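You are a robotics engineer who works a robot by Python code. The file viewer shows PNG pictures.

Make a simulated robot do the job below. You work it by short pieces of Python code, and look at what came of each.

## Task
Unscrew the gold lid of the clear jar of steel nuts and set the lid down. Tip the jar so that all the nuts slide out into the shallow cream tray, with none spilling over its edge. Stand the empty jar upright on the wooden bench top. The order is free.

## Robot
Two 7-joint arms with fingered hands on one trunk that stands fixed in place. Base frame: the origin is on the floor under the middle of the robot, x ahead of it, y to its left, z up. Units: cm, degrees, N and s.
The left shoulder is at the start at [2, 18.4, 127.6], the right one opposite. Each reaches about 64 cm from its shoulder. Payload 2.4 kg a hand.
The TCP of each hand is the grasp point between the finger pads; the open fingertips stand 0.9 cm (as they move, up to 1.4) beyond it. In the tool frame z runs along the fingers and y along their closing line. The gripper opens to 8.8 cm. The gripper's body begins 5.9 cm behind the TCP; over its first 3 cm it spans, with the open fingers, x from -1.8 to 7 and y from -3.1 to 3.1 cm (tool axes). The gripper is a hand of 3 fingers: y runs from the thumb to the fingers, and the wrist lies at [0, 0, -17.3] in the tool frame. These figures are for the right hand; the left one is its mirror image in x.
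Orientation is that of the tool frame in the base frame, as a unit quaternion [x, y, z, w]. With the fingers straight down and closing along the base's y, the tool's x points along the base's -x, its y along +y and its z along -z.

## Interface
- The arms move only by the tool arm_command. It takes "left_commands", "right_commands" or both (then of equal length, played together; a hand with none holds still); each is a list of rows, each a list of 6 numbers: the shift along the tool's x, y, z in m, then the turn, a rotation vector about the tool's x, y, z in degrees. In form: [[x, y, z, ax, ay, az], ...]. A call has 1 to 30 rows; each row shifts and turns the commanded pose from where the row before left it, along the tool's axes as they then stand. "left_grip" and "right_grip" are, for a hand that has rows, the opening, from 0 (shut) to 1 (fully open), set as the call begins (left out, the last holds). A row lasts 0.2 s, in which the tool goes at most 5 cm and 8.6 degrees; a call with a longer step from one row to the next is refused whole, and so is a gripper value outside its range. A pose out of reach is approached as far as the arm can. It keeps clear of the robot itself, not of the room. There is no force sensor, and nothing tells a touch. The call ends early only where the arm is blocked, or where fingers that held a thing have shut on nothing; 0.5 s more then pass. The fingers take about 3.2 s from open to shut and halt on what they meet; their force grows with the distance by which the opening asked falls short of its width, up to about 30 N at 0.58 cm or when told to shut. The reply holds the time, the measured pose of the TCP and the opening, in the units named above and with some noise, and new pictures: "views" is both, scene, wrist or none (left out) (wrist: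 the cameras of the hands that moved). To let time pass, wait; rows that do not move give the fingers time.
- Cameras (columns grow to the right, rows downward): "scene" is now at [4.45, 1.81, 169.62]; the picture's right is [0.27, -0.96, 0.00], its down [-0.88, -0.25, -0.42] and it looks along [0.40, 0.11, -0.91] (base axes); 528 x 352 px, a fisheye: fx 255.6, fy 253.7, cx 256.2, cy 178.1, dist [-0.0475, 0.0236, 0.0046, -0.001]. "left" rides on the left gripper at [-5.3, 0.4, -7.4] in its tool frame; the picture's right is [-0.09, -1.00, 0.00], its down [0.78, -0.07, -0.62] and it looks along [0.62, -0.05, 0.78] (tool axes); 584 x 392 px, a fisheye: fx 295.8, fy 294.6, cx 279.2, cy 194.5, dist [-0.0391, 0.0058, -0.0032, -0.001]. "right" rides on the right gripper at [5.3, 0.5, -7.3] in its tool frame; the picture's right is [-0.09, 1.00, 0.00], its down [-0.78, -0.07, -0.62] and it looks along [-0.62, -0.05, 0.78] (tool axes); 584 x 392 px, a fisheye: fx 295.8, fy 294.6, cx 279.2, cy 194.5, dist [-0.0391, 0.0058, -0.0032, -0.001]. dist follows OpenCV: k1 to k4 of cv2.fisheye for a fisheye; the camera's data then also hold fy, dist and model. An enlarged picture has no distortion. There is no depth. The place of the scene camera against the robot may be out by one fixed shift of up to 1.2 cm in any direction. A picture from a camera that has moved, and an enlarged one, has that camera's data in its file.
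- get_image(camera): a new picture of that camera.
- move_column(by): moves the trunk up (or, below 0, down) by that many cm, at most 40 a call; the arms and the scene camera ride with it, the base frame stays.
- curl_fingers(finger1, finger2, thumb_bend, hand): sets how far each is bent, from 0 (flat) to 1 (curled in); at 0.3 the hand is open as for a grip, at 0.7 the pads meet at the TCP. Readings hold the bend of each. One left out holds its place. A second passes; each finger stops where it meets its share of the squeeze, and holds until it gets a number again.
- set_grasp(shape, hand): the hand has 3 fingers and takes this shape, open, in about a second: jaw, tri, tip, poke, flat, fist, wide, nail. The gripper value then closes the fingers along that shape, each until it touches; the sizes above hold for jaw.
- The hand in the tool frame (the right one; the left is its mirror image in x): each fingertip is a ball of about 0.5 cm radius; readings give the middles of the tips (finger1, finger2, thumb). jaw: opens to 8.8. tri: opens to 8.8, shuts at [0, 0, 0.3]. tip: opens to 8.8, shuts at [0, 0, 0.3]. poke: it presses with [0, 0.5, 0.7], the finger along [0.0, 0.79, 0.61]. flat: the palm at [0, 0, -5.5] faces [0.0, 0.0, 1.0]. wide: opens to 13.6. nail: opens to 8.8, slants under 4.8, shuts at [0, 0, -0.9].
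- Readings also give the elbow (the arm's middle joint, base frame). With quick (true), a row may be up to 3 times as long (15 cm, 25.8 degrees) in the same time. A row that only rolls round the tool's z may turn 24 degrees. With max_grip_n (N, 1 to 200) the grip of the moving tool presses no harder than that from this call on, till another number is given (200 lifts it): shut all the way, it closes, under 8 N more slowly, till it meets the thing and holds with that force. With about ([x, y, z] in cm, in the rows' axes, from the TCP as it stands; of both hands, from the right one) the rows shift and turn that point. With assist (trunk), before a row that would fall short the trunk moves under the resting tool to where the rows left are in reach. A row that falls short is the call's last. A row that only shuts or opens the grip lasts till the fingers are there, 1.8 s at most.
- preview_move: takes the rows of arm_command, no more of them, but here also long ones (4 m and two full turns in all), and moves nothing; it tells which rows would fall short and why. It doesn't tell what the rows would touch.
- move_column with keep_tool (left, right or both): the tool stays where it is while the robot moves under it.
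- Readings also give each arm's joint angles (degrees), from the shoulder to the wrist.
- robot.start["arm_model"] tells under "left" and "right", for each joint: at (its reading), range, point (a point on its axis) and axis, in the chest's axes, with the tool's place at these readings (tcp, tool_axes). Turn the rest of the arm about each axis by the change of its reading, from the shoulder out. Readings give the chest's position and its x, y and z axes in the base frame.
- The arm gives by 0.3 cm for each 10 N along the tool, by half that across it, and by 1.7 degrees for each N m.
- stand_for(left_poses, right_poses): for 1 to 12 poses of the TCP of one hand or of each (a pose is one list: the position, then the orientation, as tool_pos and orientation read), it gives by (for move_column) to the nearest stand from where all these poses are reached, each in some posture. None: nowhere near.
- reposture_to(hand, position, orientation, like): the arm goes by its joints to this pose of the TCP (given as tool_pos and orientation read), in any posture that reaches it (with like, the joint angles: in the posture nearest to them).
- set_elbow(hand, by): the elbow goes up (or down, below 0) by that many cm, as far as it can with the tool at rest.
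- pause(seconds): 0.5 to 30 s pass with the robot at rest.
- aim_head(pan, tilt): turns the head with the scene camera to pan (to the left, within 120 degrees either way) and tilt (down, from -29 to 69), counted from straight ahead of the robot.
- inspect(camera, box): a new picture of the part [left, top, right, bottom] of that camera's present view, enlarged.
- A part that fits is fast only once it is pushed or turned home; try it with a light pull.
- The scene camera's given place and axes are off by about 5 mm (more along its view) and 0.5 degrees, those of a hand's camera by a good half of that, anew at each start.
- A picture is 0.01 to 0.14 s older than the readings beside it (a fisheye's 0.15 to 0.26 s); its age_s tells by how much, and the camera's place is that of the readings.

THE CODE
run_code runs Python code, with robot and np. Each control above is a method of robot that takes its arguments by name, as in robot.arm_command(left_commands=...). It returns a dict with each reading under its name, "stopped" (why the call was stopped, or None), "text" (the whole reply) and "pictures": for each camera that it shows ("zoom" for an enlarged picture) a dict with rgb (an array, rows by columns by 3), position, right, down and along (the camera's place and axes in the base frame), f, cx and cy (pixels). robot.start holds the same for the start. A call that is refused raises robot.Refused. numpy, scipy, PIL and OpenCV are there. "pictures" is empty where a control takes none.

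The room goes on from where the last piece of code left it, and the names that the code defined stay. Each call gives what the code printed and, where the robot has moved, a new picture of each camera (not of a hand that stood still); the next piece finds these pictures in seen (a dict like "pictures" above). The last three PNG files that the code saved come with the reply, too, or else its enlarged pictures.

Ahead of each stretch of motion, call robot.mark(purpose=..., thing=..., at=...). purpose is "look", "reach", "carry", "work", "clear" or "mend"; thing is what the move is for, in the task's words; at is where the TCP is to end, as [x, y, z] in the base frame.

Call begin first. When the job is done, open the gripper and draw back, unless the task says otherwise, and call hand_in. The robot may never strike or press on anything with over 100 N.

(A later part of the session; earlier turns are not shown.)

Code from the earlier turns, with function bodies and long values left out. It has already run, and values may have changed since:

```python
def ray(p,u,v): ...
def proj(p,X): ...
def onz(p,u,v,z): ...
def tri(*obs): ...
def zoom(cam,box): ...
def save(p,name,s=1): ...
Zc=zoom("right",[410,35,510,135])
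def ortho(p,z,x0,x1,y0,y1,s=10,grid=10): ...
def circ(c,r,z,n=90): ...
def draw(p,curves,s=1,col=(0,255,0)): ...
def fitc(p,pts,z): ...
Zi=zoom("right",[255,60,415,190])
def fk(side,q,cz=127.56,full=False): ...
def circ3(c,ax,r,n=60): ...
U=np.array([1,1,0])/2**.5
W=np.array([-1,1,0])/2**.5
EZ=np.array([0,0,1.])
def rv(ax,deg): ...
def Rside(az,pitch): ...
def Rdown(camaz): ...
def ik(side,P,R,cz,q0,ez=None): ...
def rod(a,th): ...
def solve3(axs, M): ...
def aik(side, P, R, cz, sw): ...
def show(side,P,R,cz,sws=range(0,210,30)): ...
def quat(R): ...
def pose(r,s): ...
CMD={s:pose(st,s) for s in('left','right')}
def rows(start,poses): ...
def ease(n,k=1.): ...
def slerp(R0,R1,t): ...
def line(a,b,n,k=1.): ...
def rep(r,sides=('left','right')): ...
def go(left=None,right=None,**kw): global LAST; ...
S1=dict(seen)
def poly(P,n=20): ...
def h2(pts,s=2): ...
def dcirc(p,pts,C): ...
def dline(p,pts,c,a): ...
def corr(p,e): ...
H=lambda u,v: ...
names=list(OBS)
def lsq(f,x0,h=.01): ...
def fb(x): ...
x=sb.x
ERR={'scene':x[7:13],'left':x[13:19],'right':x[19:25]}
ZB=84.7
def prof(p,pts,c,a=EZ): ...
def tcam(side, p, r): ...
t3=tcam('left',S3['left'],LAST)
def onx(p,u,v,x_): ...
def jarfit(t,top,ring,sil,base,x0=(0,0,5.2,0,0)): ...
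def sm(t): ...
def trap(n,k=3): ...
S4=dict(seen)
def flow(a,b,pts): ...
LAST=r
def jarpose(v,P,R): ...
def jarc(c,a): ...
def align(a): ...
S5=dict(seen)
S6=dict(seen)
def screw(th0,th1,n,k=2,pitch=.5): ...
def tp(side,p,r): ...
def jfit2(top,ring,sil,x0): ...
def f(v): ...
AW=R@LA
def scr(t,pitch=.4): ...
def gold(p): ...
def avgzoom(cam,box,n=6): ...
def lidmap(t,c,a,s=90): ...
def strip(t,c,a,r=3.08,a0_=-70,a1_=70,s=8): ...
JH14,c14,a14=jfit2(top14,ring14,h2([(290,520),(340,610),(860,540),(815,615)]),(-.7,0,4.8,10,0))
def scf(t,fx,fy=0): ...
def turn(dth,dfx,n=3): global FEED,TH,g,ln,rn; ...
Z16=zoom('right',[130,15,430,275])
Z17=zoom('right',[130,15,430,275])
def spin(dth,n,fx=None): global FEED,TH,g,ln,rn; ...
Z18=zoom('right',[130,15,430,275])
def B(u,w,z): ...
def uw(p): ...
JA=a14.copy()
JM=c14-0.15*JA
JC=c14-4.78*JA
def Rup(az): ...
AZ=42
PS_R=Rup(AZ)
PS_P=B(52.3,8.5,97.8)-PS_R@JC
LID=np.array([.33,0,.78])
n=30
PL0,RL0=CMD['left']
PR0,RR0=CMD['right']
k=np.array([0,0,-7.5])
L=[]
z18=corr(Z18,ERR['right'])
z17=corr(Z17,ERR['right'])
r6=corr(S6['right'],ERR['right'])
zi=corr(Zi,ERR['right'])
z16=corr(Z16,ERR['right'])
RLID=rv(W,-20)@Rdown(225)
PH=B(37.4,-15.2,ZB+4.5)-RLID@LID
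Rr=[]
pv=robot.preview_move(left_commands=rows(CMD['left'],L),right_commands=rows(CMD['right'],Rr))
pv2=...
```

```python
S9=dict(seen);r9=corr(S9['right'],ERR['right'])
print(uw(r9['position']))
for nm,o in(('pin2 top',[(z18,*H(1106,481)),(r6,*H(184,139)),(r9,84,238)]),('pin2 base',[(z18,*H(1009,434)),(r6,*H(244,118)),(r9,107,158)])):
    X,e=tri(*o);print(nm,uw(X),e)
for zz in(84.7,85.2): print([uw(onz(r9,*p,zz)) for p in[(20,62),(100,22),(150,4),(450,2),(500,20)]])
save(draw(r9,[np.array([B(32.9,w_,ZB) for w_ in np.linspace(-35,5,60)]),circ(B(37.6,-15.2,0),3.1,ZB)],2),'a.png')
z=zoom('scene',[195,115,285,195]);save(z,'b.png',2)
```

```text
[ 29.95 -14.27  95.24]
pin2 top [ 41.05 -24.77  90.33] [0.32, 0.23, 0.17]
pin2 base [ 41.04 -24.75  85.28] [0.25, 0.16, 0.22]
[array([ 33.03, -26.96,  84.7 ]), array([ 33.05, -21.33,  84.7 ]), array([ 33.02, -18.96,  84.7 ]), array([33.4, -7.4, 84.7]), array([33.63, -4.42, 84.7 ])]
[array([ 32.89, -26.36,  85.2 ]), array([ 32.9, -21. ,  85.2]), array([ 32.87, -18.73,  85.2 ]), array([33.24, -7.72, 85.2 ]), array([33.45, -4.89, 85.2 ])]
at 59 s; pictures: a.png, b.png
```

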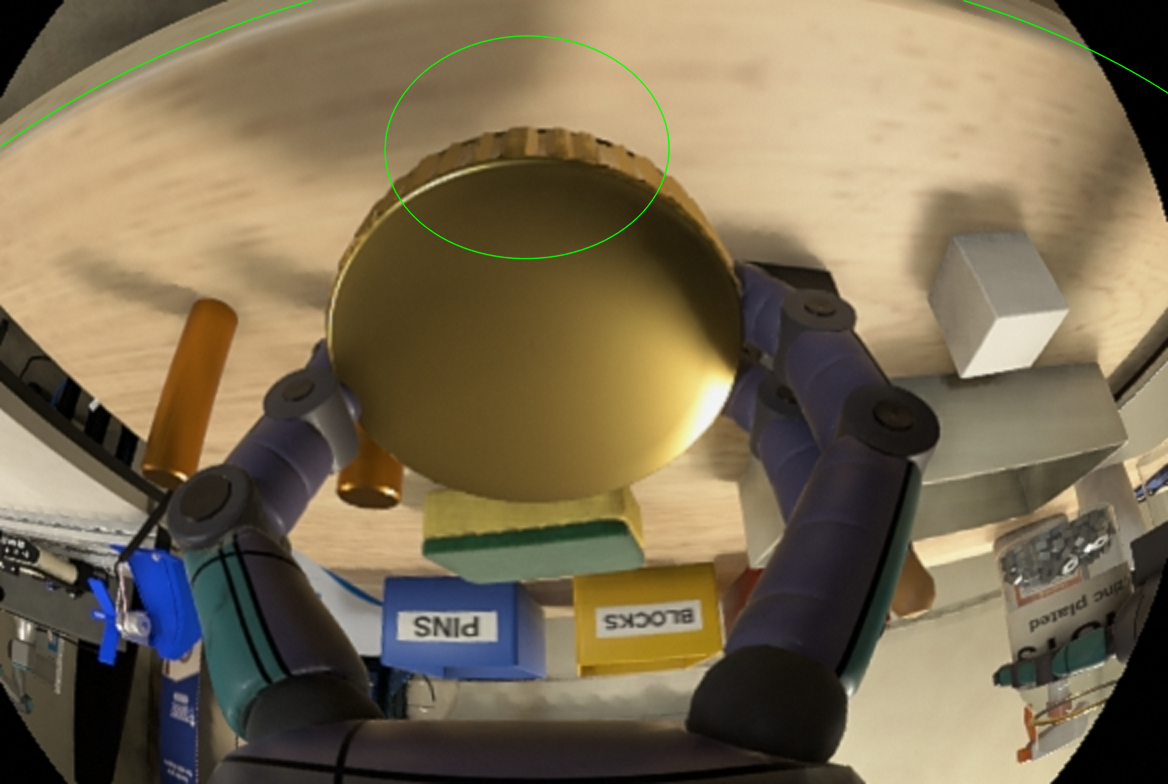

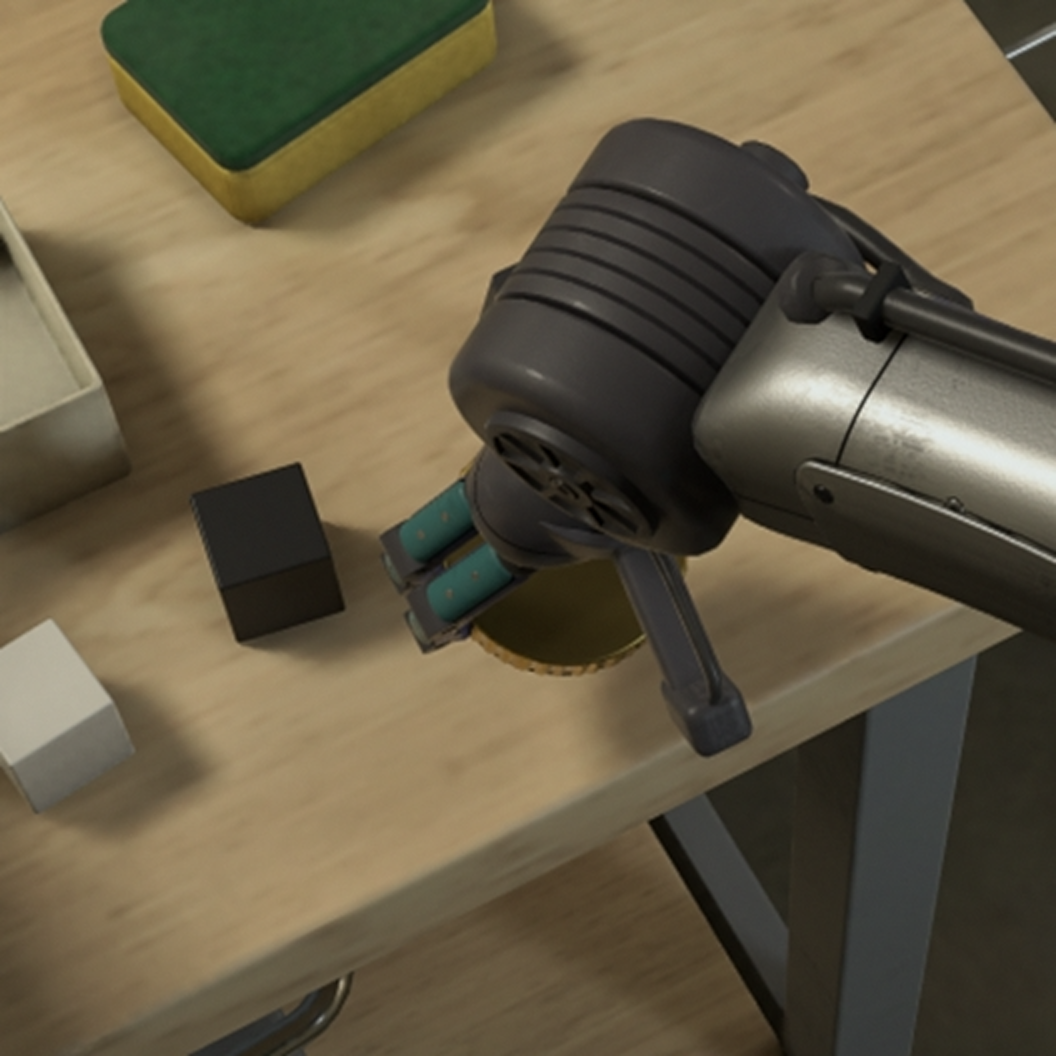

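```python
P,R=CMD['right'];T=P+0.3*U;T[2]=86.8
robot.mark(purpose="carry",thing="gold lid",at=(T-[0,0,.5]).tolist())
r=go(right=line((P,R),(T,R),6))
r10=robot.get_image(camera='right')['pictures']['right'];print(gold(r10)-gold(S9['right']),flow(S9['right'],r10,[(270,72),(230,78),(310,80),(270,250)]))
save(r10,'a.png',2)
```

```text
t 60.5 stopped None chest [0.14, -0.03, 110.01]
left [32.31, 44.1, 97.62] err [-0.07, -0.06, -0.14] [-0.02, -0.22, 0.1] w 5.68 tips [[-0.84, 3.19, 0.47], [0.89, 3.19, 0.36], [-0.06, -3.56, 0.27]] q [98.8, 94.1, 48.3, 126.6, -25.0, 80.2, 26.1] el [2.44, 42.3, 108.46]
right [37.25, 15.88, 86.79] err [-0.19, -0.06, -0.01] [-0.33, 0.04, 0.05] w 4.9 tips [[0.82, 3.1, 0.34], [-0.78, 3.0, 0.27], [-0.02, -3.16, 0.19]] q [92.0, -22.4, 63.9, 50.4, -80.4, -52.8, -61.2] el [23.4, -6.93, 109.76]
[-7.61  5.67  4.97] [[ 78.79   7.94]
 [  1.5  -17.42]
 [ 27.04 -24.25]
 [-76.82  13.14]]
at 60 s; pictures: scene, right, a.png
```

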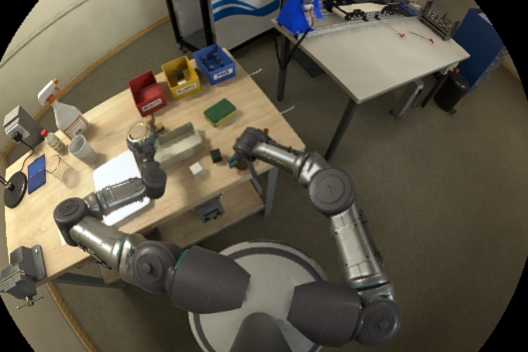

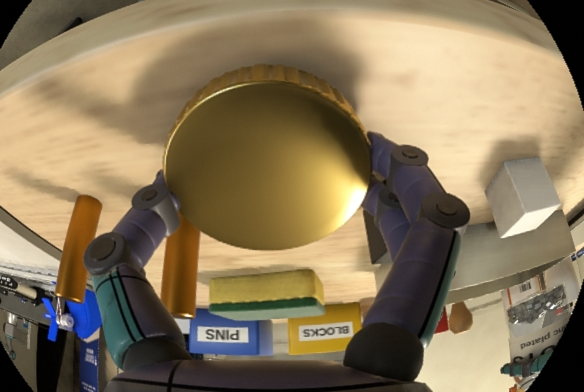

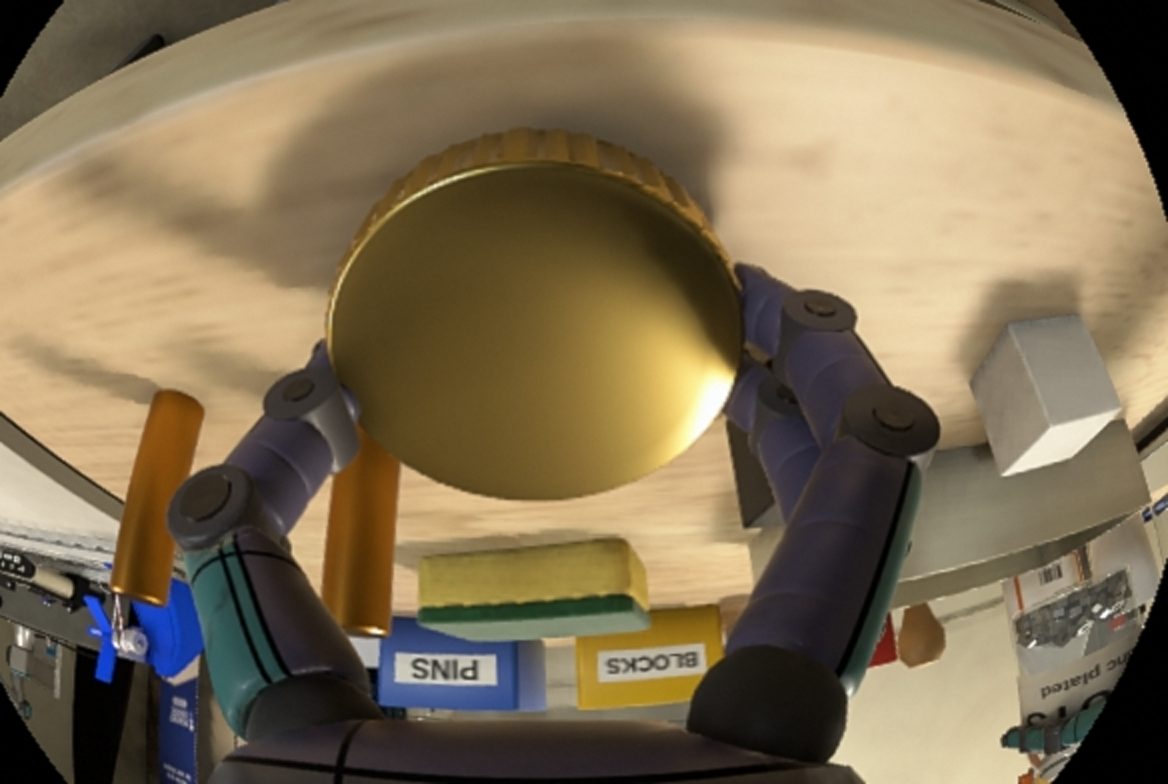

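```python
P,R=CMD['right'];T=P-[0,0,.65]
r=go(right=[(P,R)]+line((P,R),(T,R),4),max_grip_n=6)
r11=robot.get_image(camera='right')['pictures']['right'];save(r11,'a.png',2)
if not r['stopped']:
    robot.mark(purpose="clear",thing="gold lid",at=T.tolist())
    r=go(right=[(T,R)],right_grip=0.84)
```

```text
t 61.9 stopped None chest [0.14, -0.03, 110.01]
left [32.31, 44.11, 97.62] err [-0.07, -0.05, -0.14] [-0.02, -0.22, 0.1] w 5.68 tips [[-0.84, 3.19, 0.47], [0.89, 3.19, 0.36], [-0.06, -3.56, 0.27]] q [98.8, 94.1, 48.3, 126.6, -25.0, 80.2, 26.1] el [2.44, 42.3, 108.46]
right [37.24, 15.98, 86.32] err [-0.2, 0.04, 0.17] [-0.33, 0.04, 0.05] w 5.17 tips [[0.91, 3.2, 0.19], [-0.79, 3.09, 0.26], [-0.04, -3.4, 0.39]] q [91.0, -22.8, 63.2, 49.5, -80.4, -52.2, -61.6] el [23.23, -6.92, 108.95]
t 63.4 stopped None chest [0.15, -0.04, 110.01]
left [32.31, 44.1, 97.62] err [-0.07, -0.06, -0.14] [-0.02, -0.07, 0.16] w 5.68 tips [[-0.84, 3.19, 0.47], [0.89, 3.19, 0.36], [-0.06, -3.56, 0.27]] q [98.8, 94.1, 48.3, 126.6, -25.0, 80.2, 26.1] el [2.44, 42.3, 108.46]
right [37.26, 15.96, 86.28] err [-0.18, 0.02, 0.13] [-0.33, 0.04, 0.05] w 7.28 tips [[0.77, 4.32, 0.27], [-0.71, 4.28, 0.32], [0.0, -4.4, 0.35]] q [91.0, -22.7, 63.2, 49.6, -80.5, -52.1, -61.5] el [23.23, -6.92, 108.95]
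at 63 s; pictures: scene, right, a.png
```

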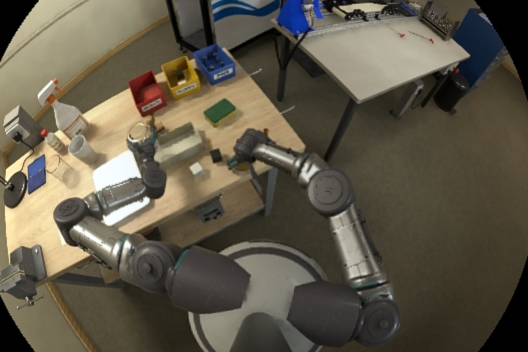

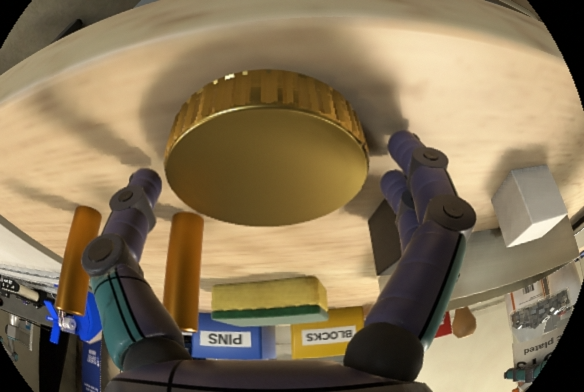

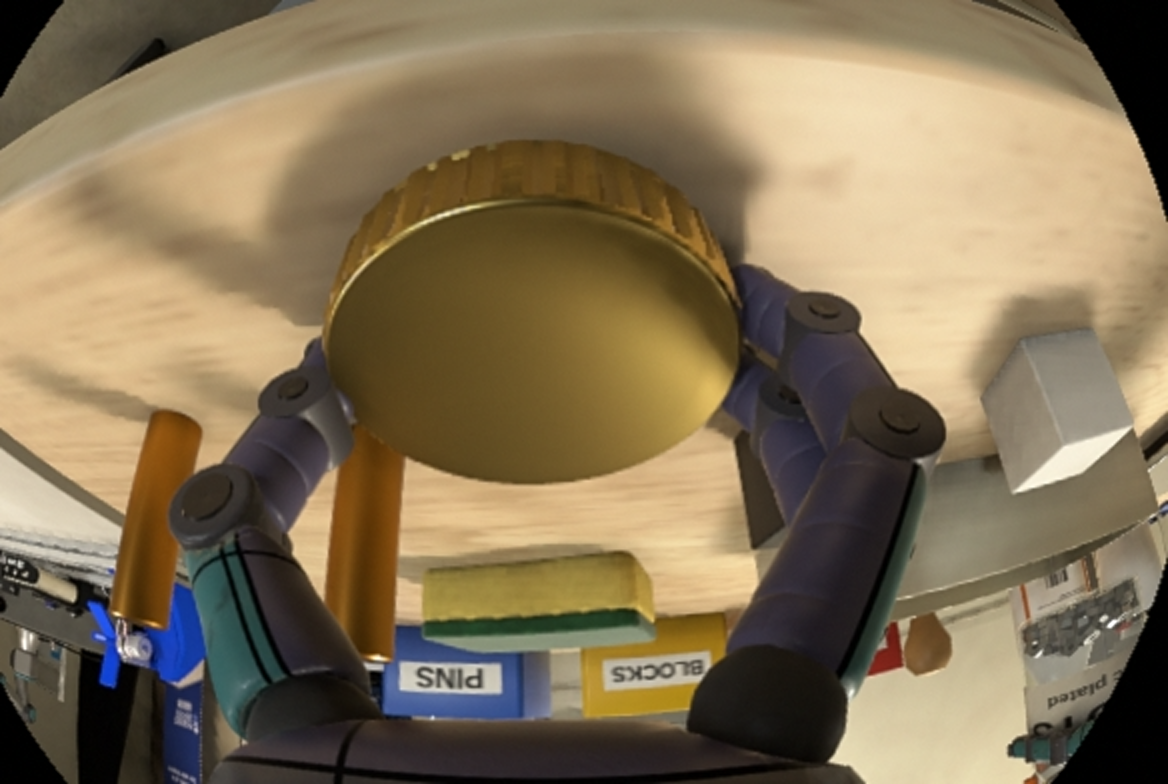

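```python
X=dict(zip(names,x[61:].reshape(-1,3)));TR=np.array([X['NL'],X['NL']+X['FR']-X['NR'],X['FR'],X['NR']]);print([uw(p) for p in TR])
l20=robot.get_image(camera='left')['pictures']['left']
im=draw(corr(l20,ERR['left']),[poly(TR)]);q=tcam('left',l20,LAST);q['rgb']=im
save(draw(q,[circ3(JM,JA,2.7),circ3(c14-1.81*JA,JA,3.02)],2),'a.png')
Z20=zoom('scene',[115,105,215,195]);PL,RL=pose(LAST,'left')
save(draw(corr(Z20,ERR['scene']),[poly(TR),circ3(PL+RL@JM,RL@JA,2.7),circ3(PL+RL@(c14-1.81*JA),RL@JA,3.02)],2),'b.png')
z=zoom('scene',[20,70,230,280]);save(ortho(corr(z,ERR['scene']),85,-5,65,10,90,12),'c.png')
```

```text
[array([47.45, 11.23, 88.98]), array([56.86, 11.24, 88.9 ]), array([56.76, -6.98, 88.97]), array([47.36, -7.  , 89.04])]
at 63 s; pictures: a.png, b.png, c.png
```

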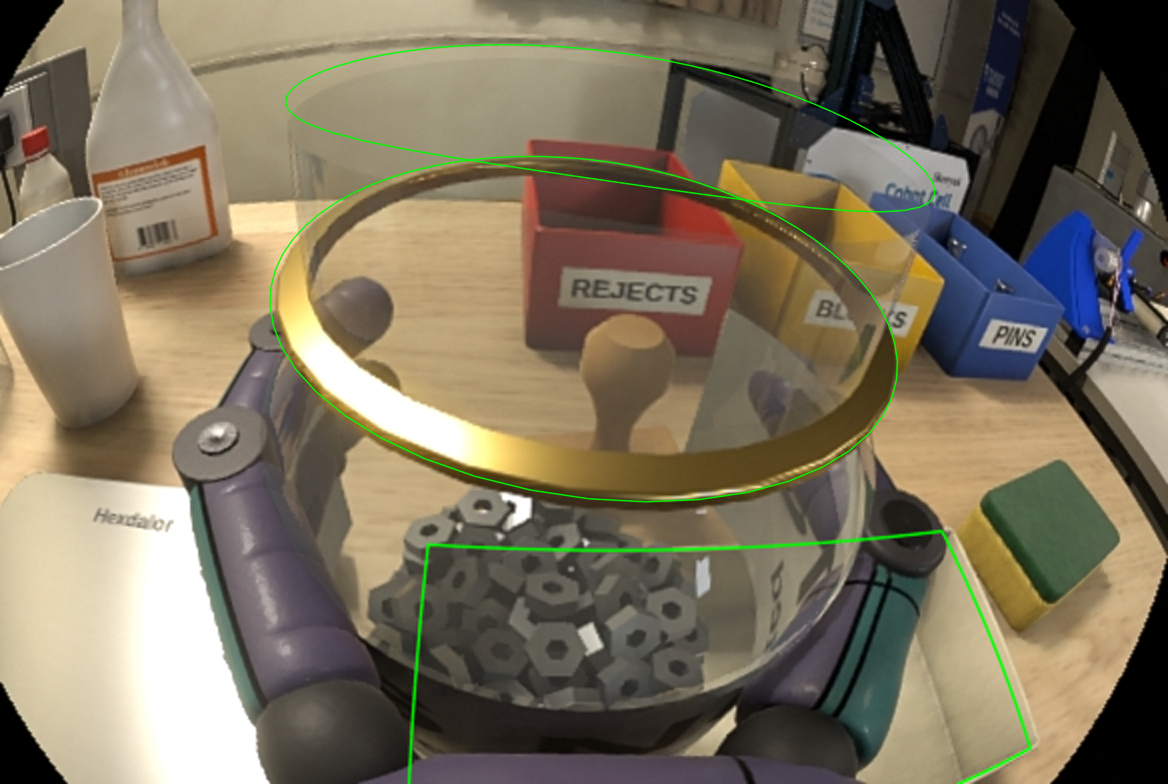

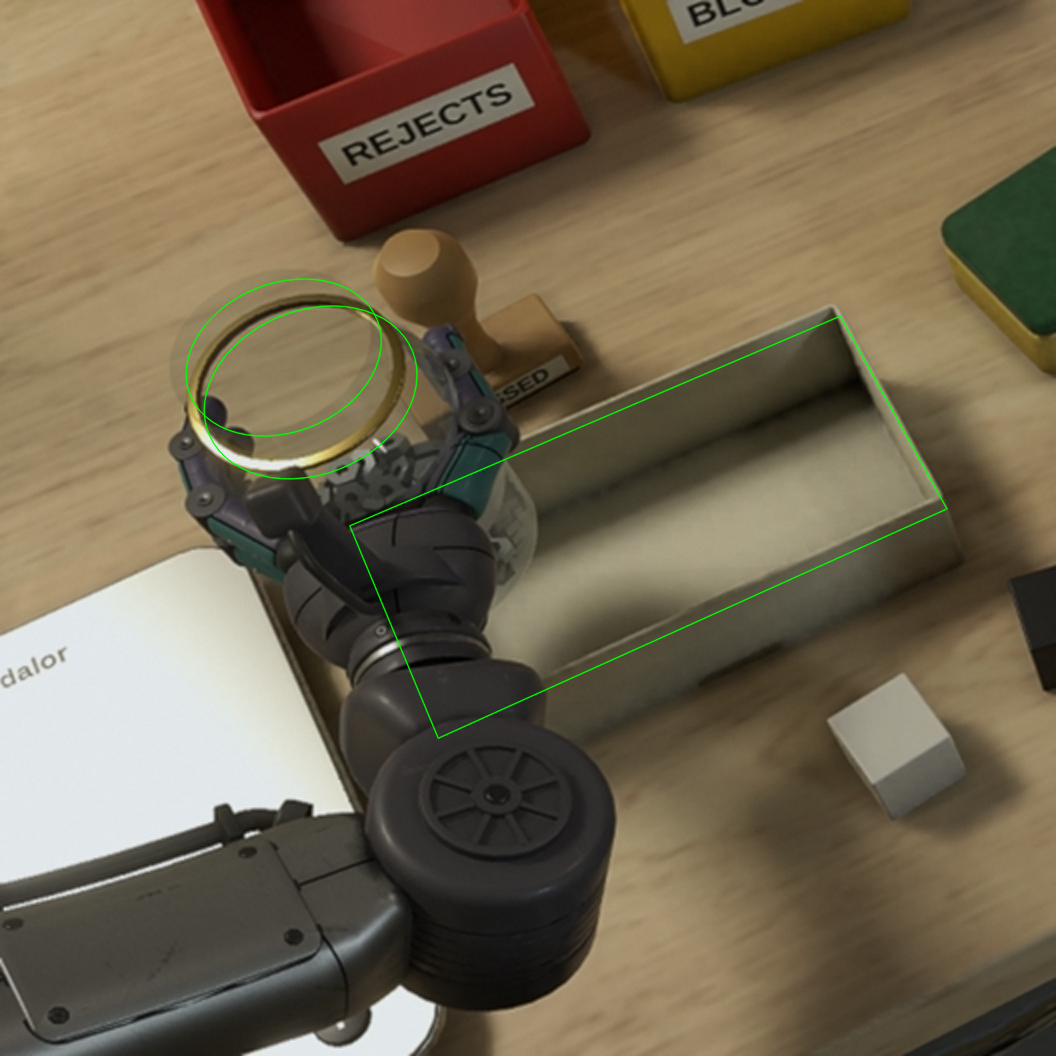

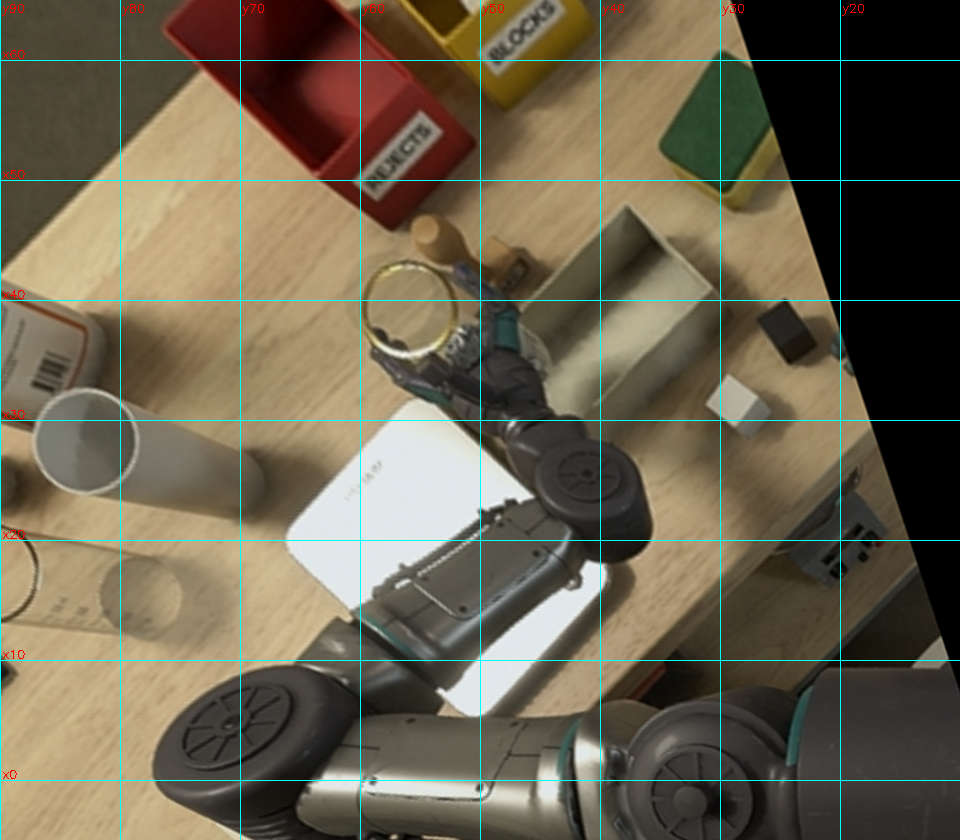

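```python
RIM=89.3
def sph():
    S=[]
    for h,r_ in[(0,2.7),(1.6,3.05),(2.4,3.4),(3.2,3.6)]+[(h,3.62) for h in np.arange(4,10.9,.65)]+[(10.9,3.5)]:
        S+=[(*p,0) for p in circ3(JM-h*JA,JA,r_,37)]
    for x_,sg in((-.8,1),(.8,1),(0,-1)):
        K=np.array([[x_,1.95*sg,-5.94],[x_,3.85*sg,-3.42],[x_,4.0*sg,-1.2],[x_,3.5*sg,.3]])
        for i in range(3): S+=[(*p,.7) for p in np.linspace(K[i],K[i+1],5)]
    for z_ in np.arange(-7.2,-9,-.6): S+=[(0,y_,z_,1.85) for y_ in(-1.3,0,1.3)]
    S+=[(0,0,z_,2.7) for z_ in(-10.5,-11.5,-12.5)]+[(0,0,-14,3.4),(0,0,-17.3,4.4)]
    al=np.array([.62,-.05,.78]);c0=t3['position']
    S+=[(*(c0-al*d),1.0) for d in(1.25,1.9)]+[(*p,.65) for p in np.linspace(c0-al*1.5,[-1.8,0,-8.5],7)]
    return np.array(S)
SP=sph()
BOX=[(47.4,47.7,-7,11.25,RIM),(56.5,56.8,-7,11.25,RIM),(47.4,56.8,-7,-6.7,RIM),(47.4,56.8,10.95,11.25,RIM),(39.4,42.8,-3.7,0,88.3),(41,44.3,-10.6,-7.1,88.3),(61.6,65,3.5,7,92.6),(36.5,60,13.5,33,87),(32.9,90,-34,90,85.15)]
def clear(P,R,SP=SP,box=BOX):
    Q=P+SP[:,:3]@R.T;u,w_,z=Q@U,Q@W,Q[:,2]
    return [float((np.sqrt(np.maximum(0,np.maximum(b[0]-u,u-b[1]))**2+np.maximum(0,np.maximum(b[2]-w_,w_-b[3]))**2+np.maximum(0,z-b[4])**2)-SP[:,3]).min()) for b in box]
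def jw(ph): return 8.5 if ph<=90 else 3.9+4.6*np.sin(np.radians(ph))+2.7*np.cos(np.radians(ph))
PHS=np.arange(0,181,10);ZS=[]
for ph in PHS:
    R=rv(U,ph)@PS_R
    for z in np.arange(91,101,.1):
        P=B(52.15,jw(ph),z)-R@JC;lip=(P+circ3(JM,JA,2.7)@R.T)[:,2].min()
        if min(clear(P,R))>.8 and lip>RIM-.1 and (ph>90 or z>RIM+.8+6.3*np.cos(np.radians(ph))+3.6*np.sin(np.radians(ph))): break
    ZS.append(z);print(ph,round(z,1),'lip',round(lip-RIM,1),np.round(clear(P,R),1))
from scipy.interpolate import PchipInterpolator
ZS=np.array(ZS);ZS[:4]=[97.8,97.75,97.7,97.55];ZF=PchipInterpolator(PHS,ZS)
def pour(ph):
    R=rv(U,ph)@PS_R;return (B(52.15+.15*max(0,1-ph/60),jw(ph),float(ZF(ph)))-R@JC,R)
n=16;L=[pour(85*t) for t in trap(n,4)]
P,R=CMD['right'];RB=rv(EZ,25)@R;PB=P+B(-7,-3,13)
Rr=[(P+(PB-P)*[sm((i-2)/11),sm((i-2)/11),sm(i/12)],slerp(R,RB,sm((i-4)/10))) for i in range(1,n+1)]
pv=robot.preview_move(left_commands=rows(CMD['left'],L),right_commands=rows(CMD['right'],Rr));print(pv['text'])
pv2=robot.preview_move(left_commands=rows(CMD['left'],[pour(p) for p in range(10,171,10)]));print(pv2['text'])
if 'every row is in reach' in pv and 'every row is in reach' in pv2 and min(min(clear(*p)) for p in L)>.6:
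    robot.mark(purpose="work",thing="clear jar of steel nuts",at=pour(150)[0].tolist())
    r=go(left=L,right=Rr)
    z=zoom('scene',[115,105,215,195]);save(z,'a.png',2)
```

```text
0 96.5 lip 11.8 [ 1.3  1.3 11.7  0.9  8.5 14.1  6.   3.6  5.1]
10 97.0 lip 11.8 [ 1.7  1.7 12.5  1.7  8.8 14.8  6.1  4.4  5.1]
20 97.3 lip 11.4 [ 2.1  2.  12.4  2.1  9.1 14.8  6.3  5.1  5.1]
30 97.4 lip 10.8 [ 2.3  2.2 12.4  2.   9.1 14.8  6.5  5.2  5.1]
40 97.3 lip 9.8 [ 2.5  2.4 12.5  1.4  9.  14.8  6.7  4.8  5.1]
50 97.0 lip 8.6 [ 2.7  2.6 12.6  1.   8.8 14.5  6.8  4.1  5.1]
60 96.4 lip 7.1 [ 2.9  2.9 12.1  1.2  8.3 14.1  6.7  3.5  5.1]
70 95.7 lip 5.4 [ 3.1  3.1 11.3  1.5  7.7 13.4  6.4  3.3  5.1]
80 94.8 lip 3.6 [ 2.3  2.4 10.8  1.3  7.  11.7  6.2  3.2  4.9]
90 93.8 lip 1.8 [ 1.5  1.8  9.3  0.9  6.2 10.1  5.9  3.2  3.8]
100 93.3 lip 0.5 [1.1 1.7 8.  0.9 4.8 8.7 5.9 3.6 3.4]
110 93.4 lip -0.0 [1.3 1.8 7.1 1.5 3.8 7.8 5.9 4.5 3.7]
120 93.9 lip -0.1 [1.6 2.1 6.5 1.9 3.3 7.1 5.9 5.3 4.1]
130 94.3 lip -0.0 [1.1 2.2 6.  2.5 2.8 6.6 5.9 5.9 4.1]
140 94.8 lip 0.2 [0.8 2.3 5.7 3.5 2.5 6.3 5.9 6.9 4.2]
150 95.6 lip 0.9 [0.8 2.6 5.7 4.8 2.5 6.2 6.1 8.2 4.2]
160 96.2 lip 1.6 [0.8 2.9 5.7 6.2 2.5 6.2 6.3 9.6 4.1]
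170 96.6 lip 2.3 [ 0.8  3.1  5.9  7.4  2.4  6.4  6.5 10.6  4.1]
180 96.9 lip 3.0 [ 0.8  3.4  6.   7.7  2.5  6.7  6.7 11.   4.1]
every row is in reach
left fingertips at the last pose, as now bent (base frame): [[32.8, 44.2, 97.2], [31.6, 45.2, 97.1], [32.4, 43.9, 90.5]]
right fingertips at the last pose, as now bent (base frame): [[30.1, 9.7, 98.7], [30.8, 11.2, 99.2], [38.6, 7.5, 99.0]]
every row is in reach
left fingertips at the last pose, as now bent (base frame): [[39.3, 37.7, 96.3], [39.0, 37.9, 97.9], [34.2, 42.2, 95.9]]
t 67.1 stopped None chest [0.15, -0.04, 110.03]
left [32.04, 43.92, 94.0] err [-0.1, -0.27, -0.09] [-0.11, 0.05, -0.0] w 5.44 tips [[-0.78, 3.08, 0.34], [0.81, 3.1, 0.25], [0.0, -3.64, 0.23]] q [93.8, 85.2, 44.4, 121.8, -22.2, 88.7, -49.7] el [5.91, 42.06, 108.54]
right [34.38, 8.93, 99.15] err [-0.23, 0.06, 0.0] [-0.25, -0.14, -0.02] w 7.32 tips [[0.77, 4.32, 0.27], [-0.77, 4.19, 0.3], [0.0, -4.4, 0.35]] q [108.7, 4.0, 78.9, 83.8, -72.6, -62.8, -82.5] el [24.85, -17.37, 117.55]
at 67 s; pictures: scene, right, left, a.png
```

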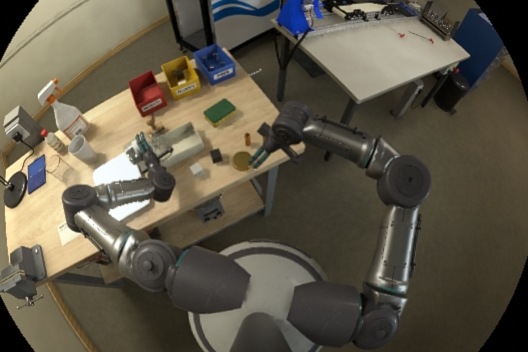

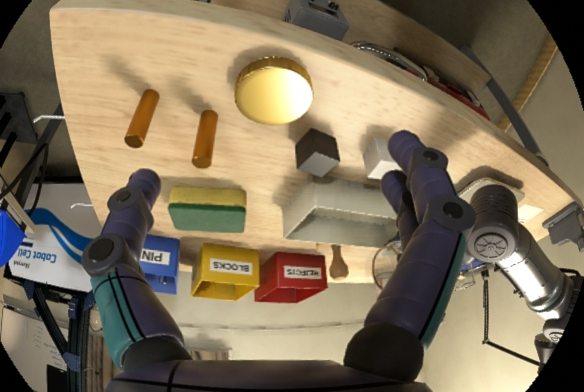

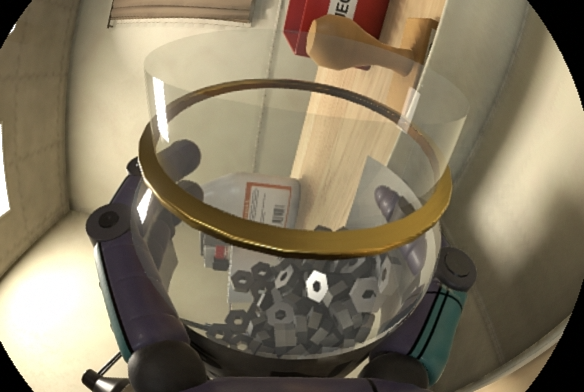

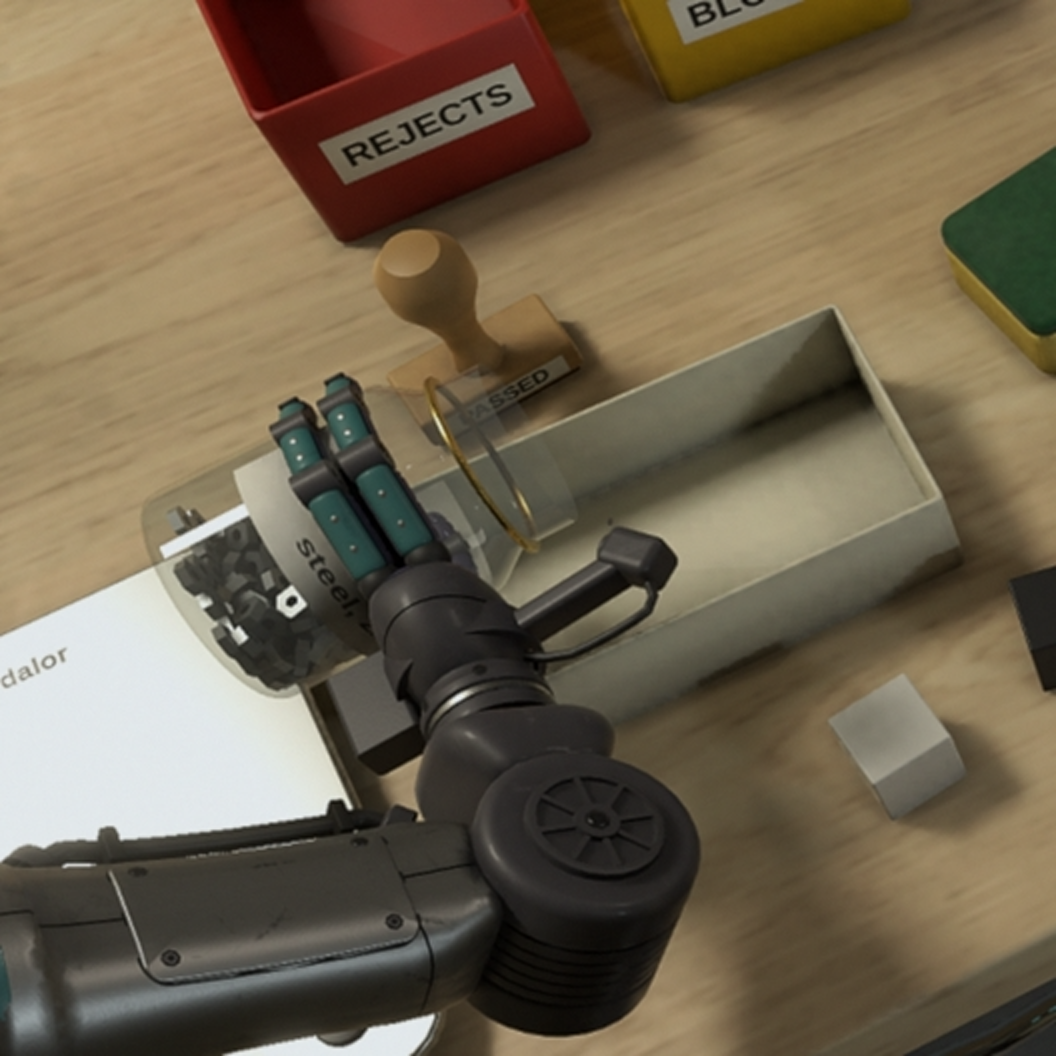

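```python
L=[pour(85+37*t) for t in trap(22,1)]
r=go(left=L)
z=zoom('scene',[115,105,215,195]);save(z,'a.png',2)
```

```text
t 72.1 stopped None chest [0.16, -0.05, 110.07]
left [33.56, 42.71, 93.66] err [-0.01, -0.05, -0.2] [0.24, -0.08, 0.06] w 5.16 tips [[-0.86, 3.05, 0.34], [0.81, 3.1, 0.25], [0.03, -3.54, 0.05]] q [92.3, 77.2, 44.6, 119.4, -17.9, 95.1, -84.0] el [9.01, 41.29, 108.65]
right [34.39, 8.92, 99.15] err [-0.22, 0.05, 0.0] [-0.25, -0.14, -0.02] w 7.32 tips [[0.77, 4.32, 0.27], [-0.77, 4.19, 0.3], [0.0, -4.4, 0.35]] q [108.7, 4.0, 78.9, 83.9, -72.7, -62.8, -82.5] el [24.85, -17.37, 117.55]
at 72 s; pictures: scene, left, a.png
```

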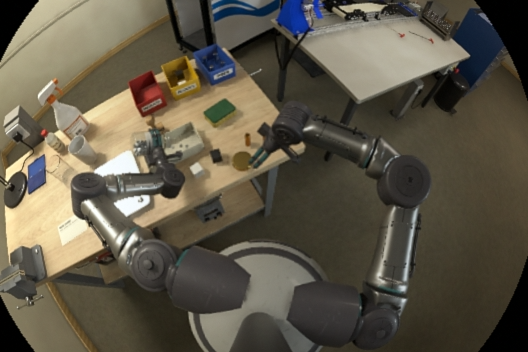

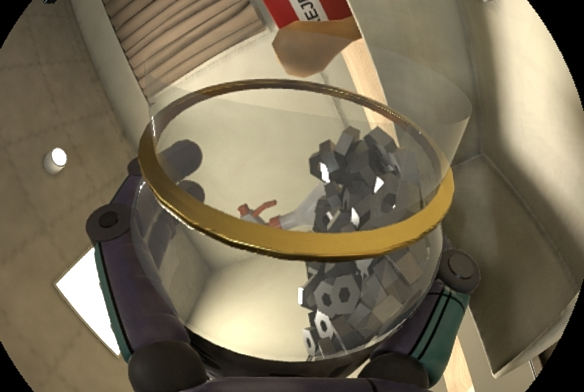

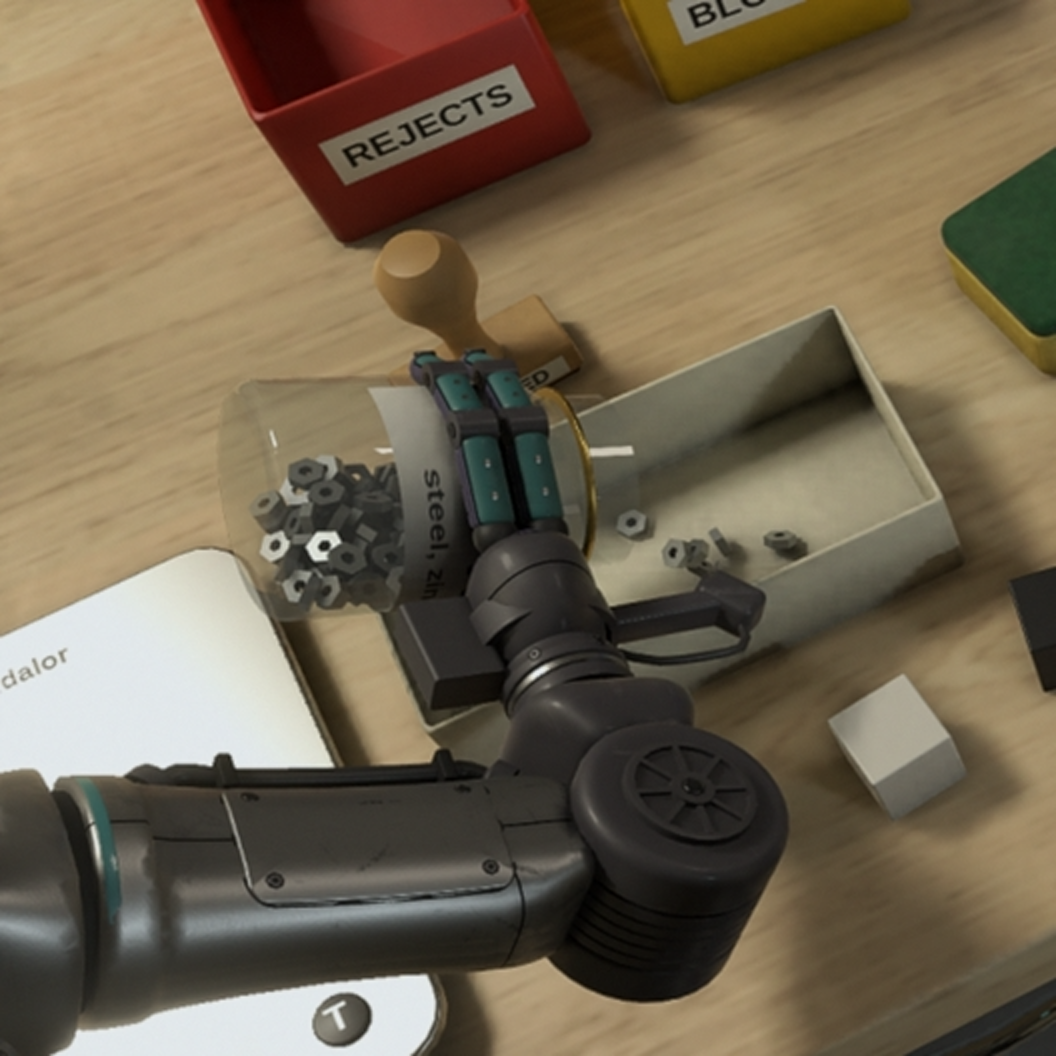

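```python
L=[pour(122+26*t) for t in trap(20,1)]
r=go(left=L);print(r['left_bend'])
z=zoom('scene',[115,105,215,195]);save(z,'a.png',2)
```

```text
t 80.4 stopped None chest [-0.04, 0.02, 110.2]
left [35.1, 41.02, 95.13] err [-0.08, -0.12, -0.26] [0.19, -0.15, 0.15] w 5.15 tips [[-0.8, 3.12, 0.3], [0.81, 3.1, 0.25], [0.03, -3.54, 0.05]] q [95.0, 71.8, 44.4, 119.1, -13.7, 99.3, -111.2] el [11.16, 40.54, 109.14]
right [34.38, 8.91, 99.16] err [-0.23, 0.04, 0.01] [-0.25, -0.14, -0.02] w 7.32 tips [[0.77, 4.32, 0.27], [-0.77, 4.19, 0.3], [0.0, -4.4, 0.35]] q [108.6, 4.0, 78.8, 83.9, -72.7, -62.7, -82.5] el [24.63, -17.47, 117.6]
[0.47, 0.47, 0.45]
at 81 s; pictures: scene, left, a.png
```

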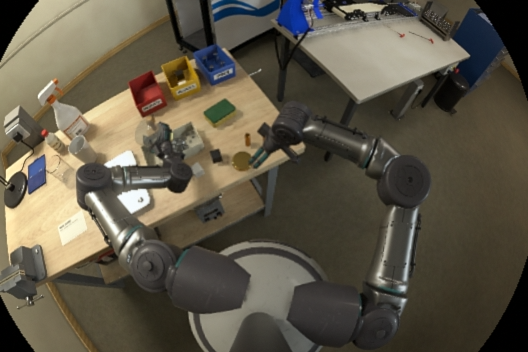

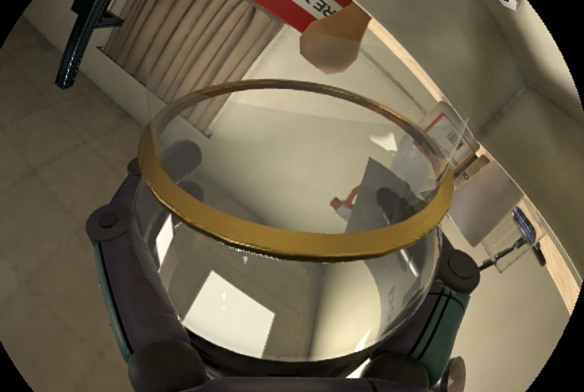

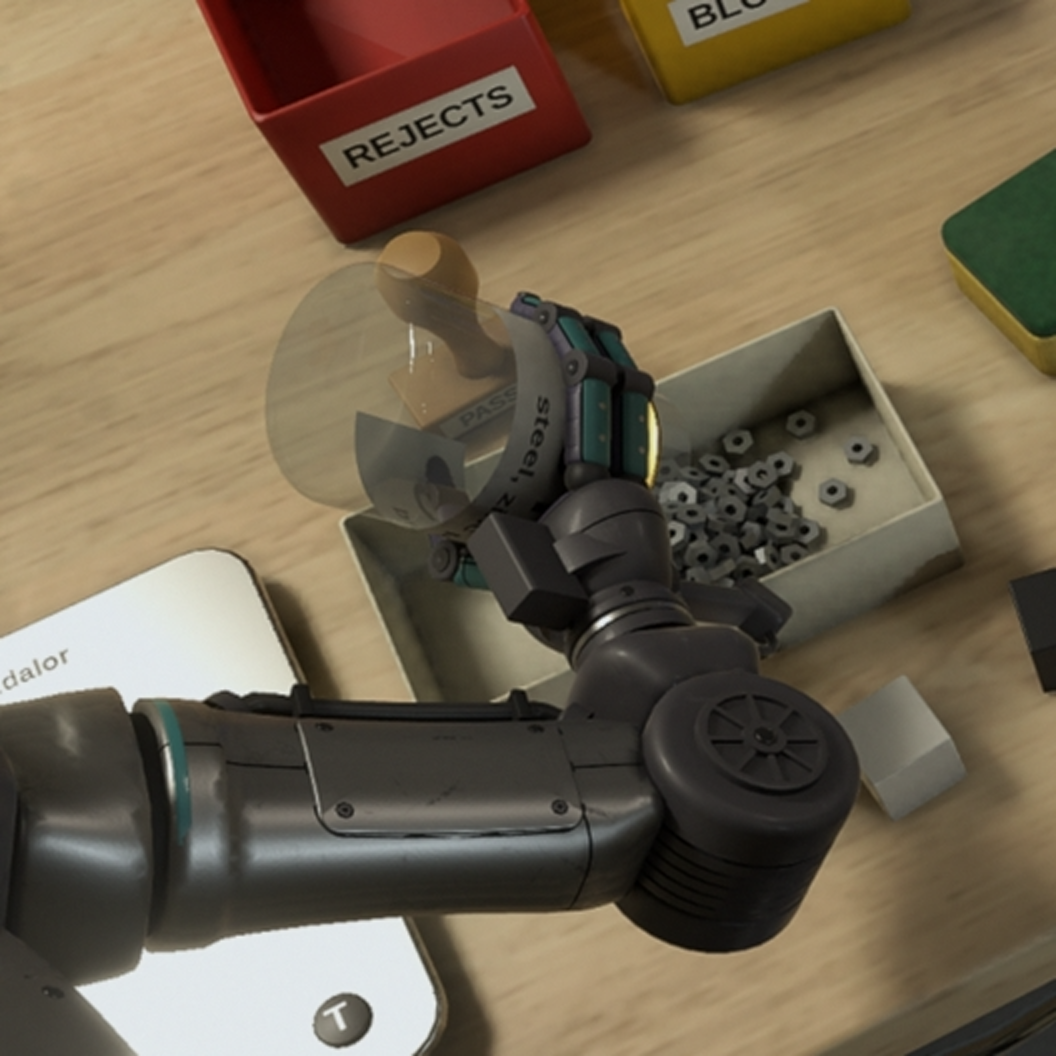

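```python
l21=robot.get_image(camera='left')['pictures']['left'];save(l21,'a.png',2)
z=zoom('right',[330,190,450,330]);save(z,'b.png',2)
SP2=np.vstack([SP,[(x_,0,z_,1.1) for x_ in(2.6,3.8) for z_ in(-7,-8.2,-9.4)]])
for az in(30,20,10,0,-10,-20):
    R=Rup(az);P=B(40.1,7,85+6.3)-R@JC
    print(az,P,np.round(clear(P,R,SP2[SP2[:,3]>0]),1));show('left',P,R,110,(60,90,120,150))
    L=[pour(p) for p in(120,90,60)]+[(B(46,8,98.5)-Rup((az+42)/2)@JC,Rup((az+42)/2)),(P+[0,0,7],R),(P,R)]
    print(robot.preview_move(left_commands=rows(CMD['left'],L))['text'].split('\n')[0])
```

```text
30 [25.03 34.15 91.26] [ 3.8 12.8 11.   4.   3.5  9.8 18.   3.6  1.4]
   90 [ 130.29  124.93   -2.    138.54  117.64  -70.52 -165.13] [-6.79 37.98 99.12] 0.01
   90 [130.29 124.93  -2.   138.54 -62.36  70.52  14.87] [-6.79 37.98 99.12] 0.01
   120 [ -24.09   80.98  140.48  138.54  124.26  -95.36 -150.33] [  1.66  41.79 104.27] 0.01
   120 [-24.09  80.98 140.48 138.54 -55.74  95.36  29.67] [  1.66  41.79 104.27] 0.01
   120 [ 155.91   99.02  -39.52  138.54  124.26  -95.36 -150.33] [  1.66  41.79 104.27] 0.01
   120 [155.91  99.02 -39.52 138.54 -55.74  95.36  29.67] [  1.66  41.79 104.27] 0.01
left hand would fall short: row 5, 6 (row 5: joint 4 at its end (1 is at the shoulder); short by 5.6 cm and 5.0 degrees; another posture of the arm reaches the last pose; with assist the robot looks for a place from which the rows are in reach)
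20 [25.15 33.86 91.26] [ 3.4 12.4 11.2  3.8  3.4  9.7 17.5  3.5  1.4]
   90 [ 121.99  134.2    11.29  137.02  112.23  -47.64 -161.16] [-10.45  35.92  99.2 ] 0.01
   90 [121.99 134.2   11.29 137.02 -67.77  47.64  18.84] [-10.45  35.92  99.2 ] 0.01
   120 [ 115.09  107.49    3.98  137.02  114.68  -74.07 -148.22] [ -3.22  41.29 104.68] 0.01
   120 [115.09 107.49   3.98 137.02 -65.32  74.07  31.78] [ -3.22  41.29 104.68] 0.01
   150 [ 107.55   80.53   -1.68  137.02  122.82  -99.32 -134.53] [  6.49  42.03 108.69] 0.01
   150 [107.55  80.53  -1.68 137.02 -57.18  99.32  45.47] [  6.49  42.03 108.69] 0.01
left hand would fall short: row 5, 6 (row 5: joint 4 at its end (1 is at the shoulder); short by 5.3 cm and 10.0 degrees; another posture of the arm reaches the last pose; with assist the robot looks for a place from which the rows are in reach)
10 [25.22 33.55 91.26] [ 3.1 12.1 11.7  3.8  3.4  9.8 17.1  2.3  1.4]
   90 [ 118.77  139.83   20.28  134.03  101.87  -28.6  -149.53] [-12.3   34.54  99.35] 0.01
   90 [118.77 139.83  20.28 134.03 -78.13  28.6   30.47] [-12.3   34.54  99.35] 0.01
   120 [ 104.43  114.52   18.03  134.03  104.49  -56.32 -140.04] [ -6.26  40.52 105.32] 0.01
   120 [104.43 114.52  18.03 134.03 -75.51  56.32  39.96] [ -6.26  40.52 105.32] 0.01
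   150 [  -4.28   95.18  111.68  134.03  111.08  -83.4  -130.91] [  2.97  42.47 109.69] 0.01
   150 [ -4.28  95.18 111.68 134.03 -68.92  83.4   49.09] [  2.97  42.47 109.69] 0.01
left hand would fall short: row 5 (row 5: joint 4 at its end (1 is at the shoulder); short by 4.4 cm and 11.0 degrees; another posture of the arm reaches the last pose; with assist the robot looks for a place from which the rows are in reach)
0 [25.23 33.23 91.26] [ 2.9 11.8 12.2  3.8  3.5 10.  16.9  1.2  1.4]
   60 [ -47.31   15.62 -145.37  129.79  -67.73  -14.75   13.07] [-13.15  26.29  93.08] 0.01
   60 [ -47.31   15.62 -145.37  129.79  112.27   14.75 -166.93] [-13.15  26.29  93.08] 0.01
   90 [ 117.82  141.74   26.71  129.79   70.49  -16.28 -115.78] [-12.85  34.15  99.52] 0.01
   90 [ 117.82  141.74   26.71  129.79 -109.51   16.28   64.22] [-12.85  34.15  99.52] 0.02
   120 [  99.79  118.05   26.06  129.79   89.93  -43.89 -125.18] [ -7.66  40.07 105.96] 0.01
   120 [ 99.79 118.05  26.06 129.79 -90.07  43.89  54.82] [ -7.66  40.07 105.96] 0.01
   150 [  30.55   98.66   78.46  129.79   99.52  -71.73 -122.5 ] [  1.03  42.46 110.67] 0.01
   150 [ 30.55  98.66  78.46 129.79 -80.48  71.73  57.5 ] [  1.03  42.46 110.67] 0.01
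every row is in reach
-10 [25.19 32.91 91.26] [ 2.8 11.7 12.8  3.8  3.8 10.3 16.8  0.1  1.4]
   60 [ -45.29   18.01 -141.12  124.53  -58.5   -28.69    7.35] [-12.34  27.37  92.92] 0.01
   90 [118.11 140.89  31.14 124.53  18.82 -17.52 -61.61] [-12.54  34.55  99.7 ] 0.0
   90 [ 118.11  140.89   31.14  124.53 -161.18   17.52  118.39] [-12.54  34.55  99.7 ] 0.02
   120 [  97.43  118.76   31.53  124.53   69.94  -37.93 -104.18] [ -7.91  40.05 106.47] 0.01
   120 [  97.43  118.76   31.53  124.53 -110.06   37.93   75.82] [ -7.91  40.05 106.47] 0.01
   150 [  34.33  101.16   76.25  124.53   86.93  -64.74 -111.14] [  0.3   42.38 111.43] 0.01
   150 [ 34.33 101.16  76.25 124.53 -93.07  64.74  68.86] [  0.3   42.38 111.43] 0.01
every row is in reach
-20 [25.1  32.61 91.26] [ 2.8 11.8 13.   3.9  4.2 10.8 16.8 -0.4  1.4]
   60 [ -42.93   21.96 -138.71  118.49  -53.18  -41.23    5.  ] [-11.2   28.96  92.9 ] 0.01
   90 [ -60.64   41.79 -146.2   118.49   -3.97  -27.73  -36.72] [-11.6   35.44  99.85] 0.01
   90 [119.36 138.21  33.8  118.49  -3.97 -27.73 -36.72] [-11.6   35.44  99.85] 0.01
   120 [ 96.5  117.41  35.21 118.49  49.04 -38.67 -82.28] [ -7.35  40.35 106.8 ] 0.01
   120 [  96.5   117.41   35.21  118.49 -130.96   38.67   97.72] [ -7.35  40.35 106.8 ] 0.01
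   150 [ 30.93 101.93  81.11 118.49  73.86 -62.17 -98.66] [  0.43  42.36 111.88] 0.01
   150 [  30.93  101.93   81.11  118.49 -106.14   62.17   81.34] [  0.43  42.36 111.88] 0.01
every row is in reach
at 81 s; pictures: scene, a.png, b.png
```

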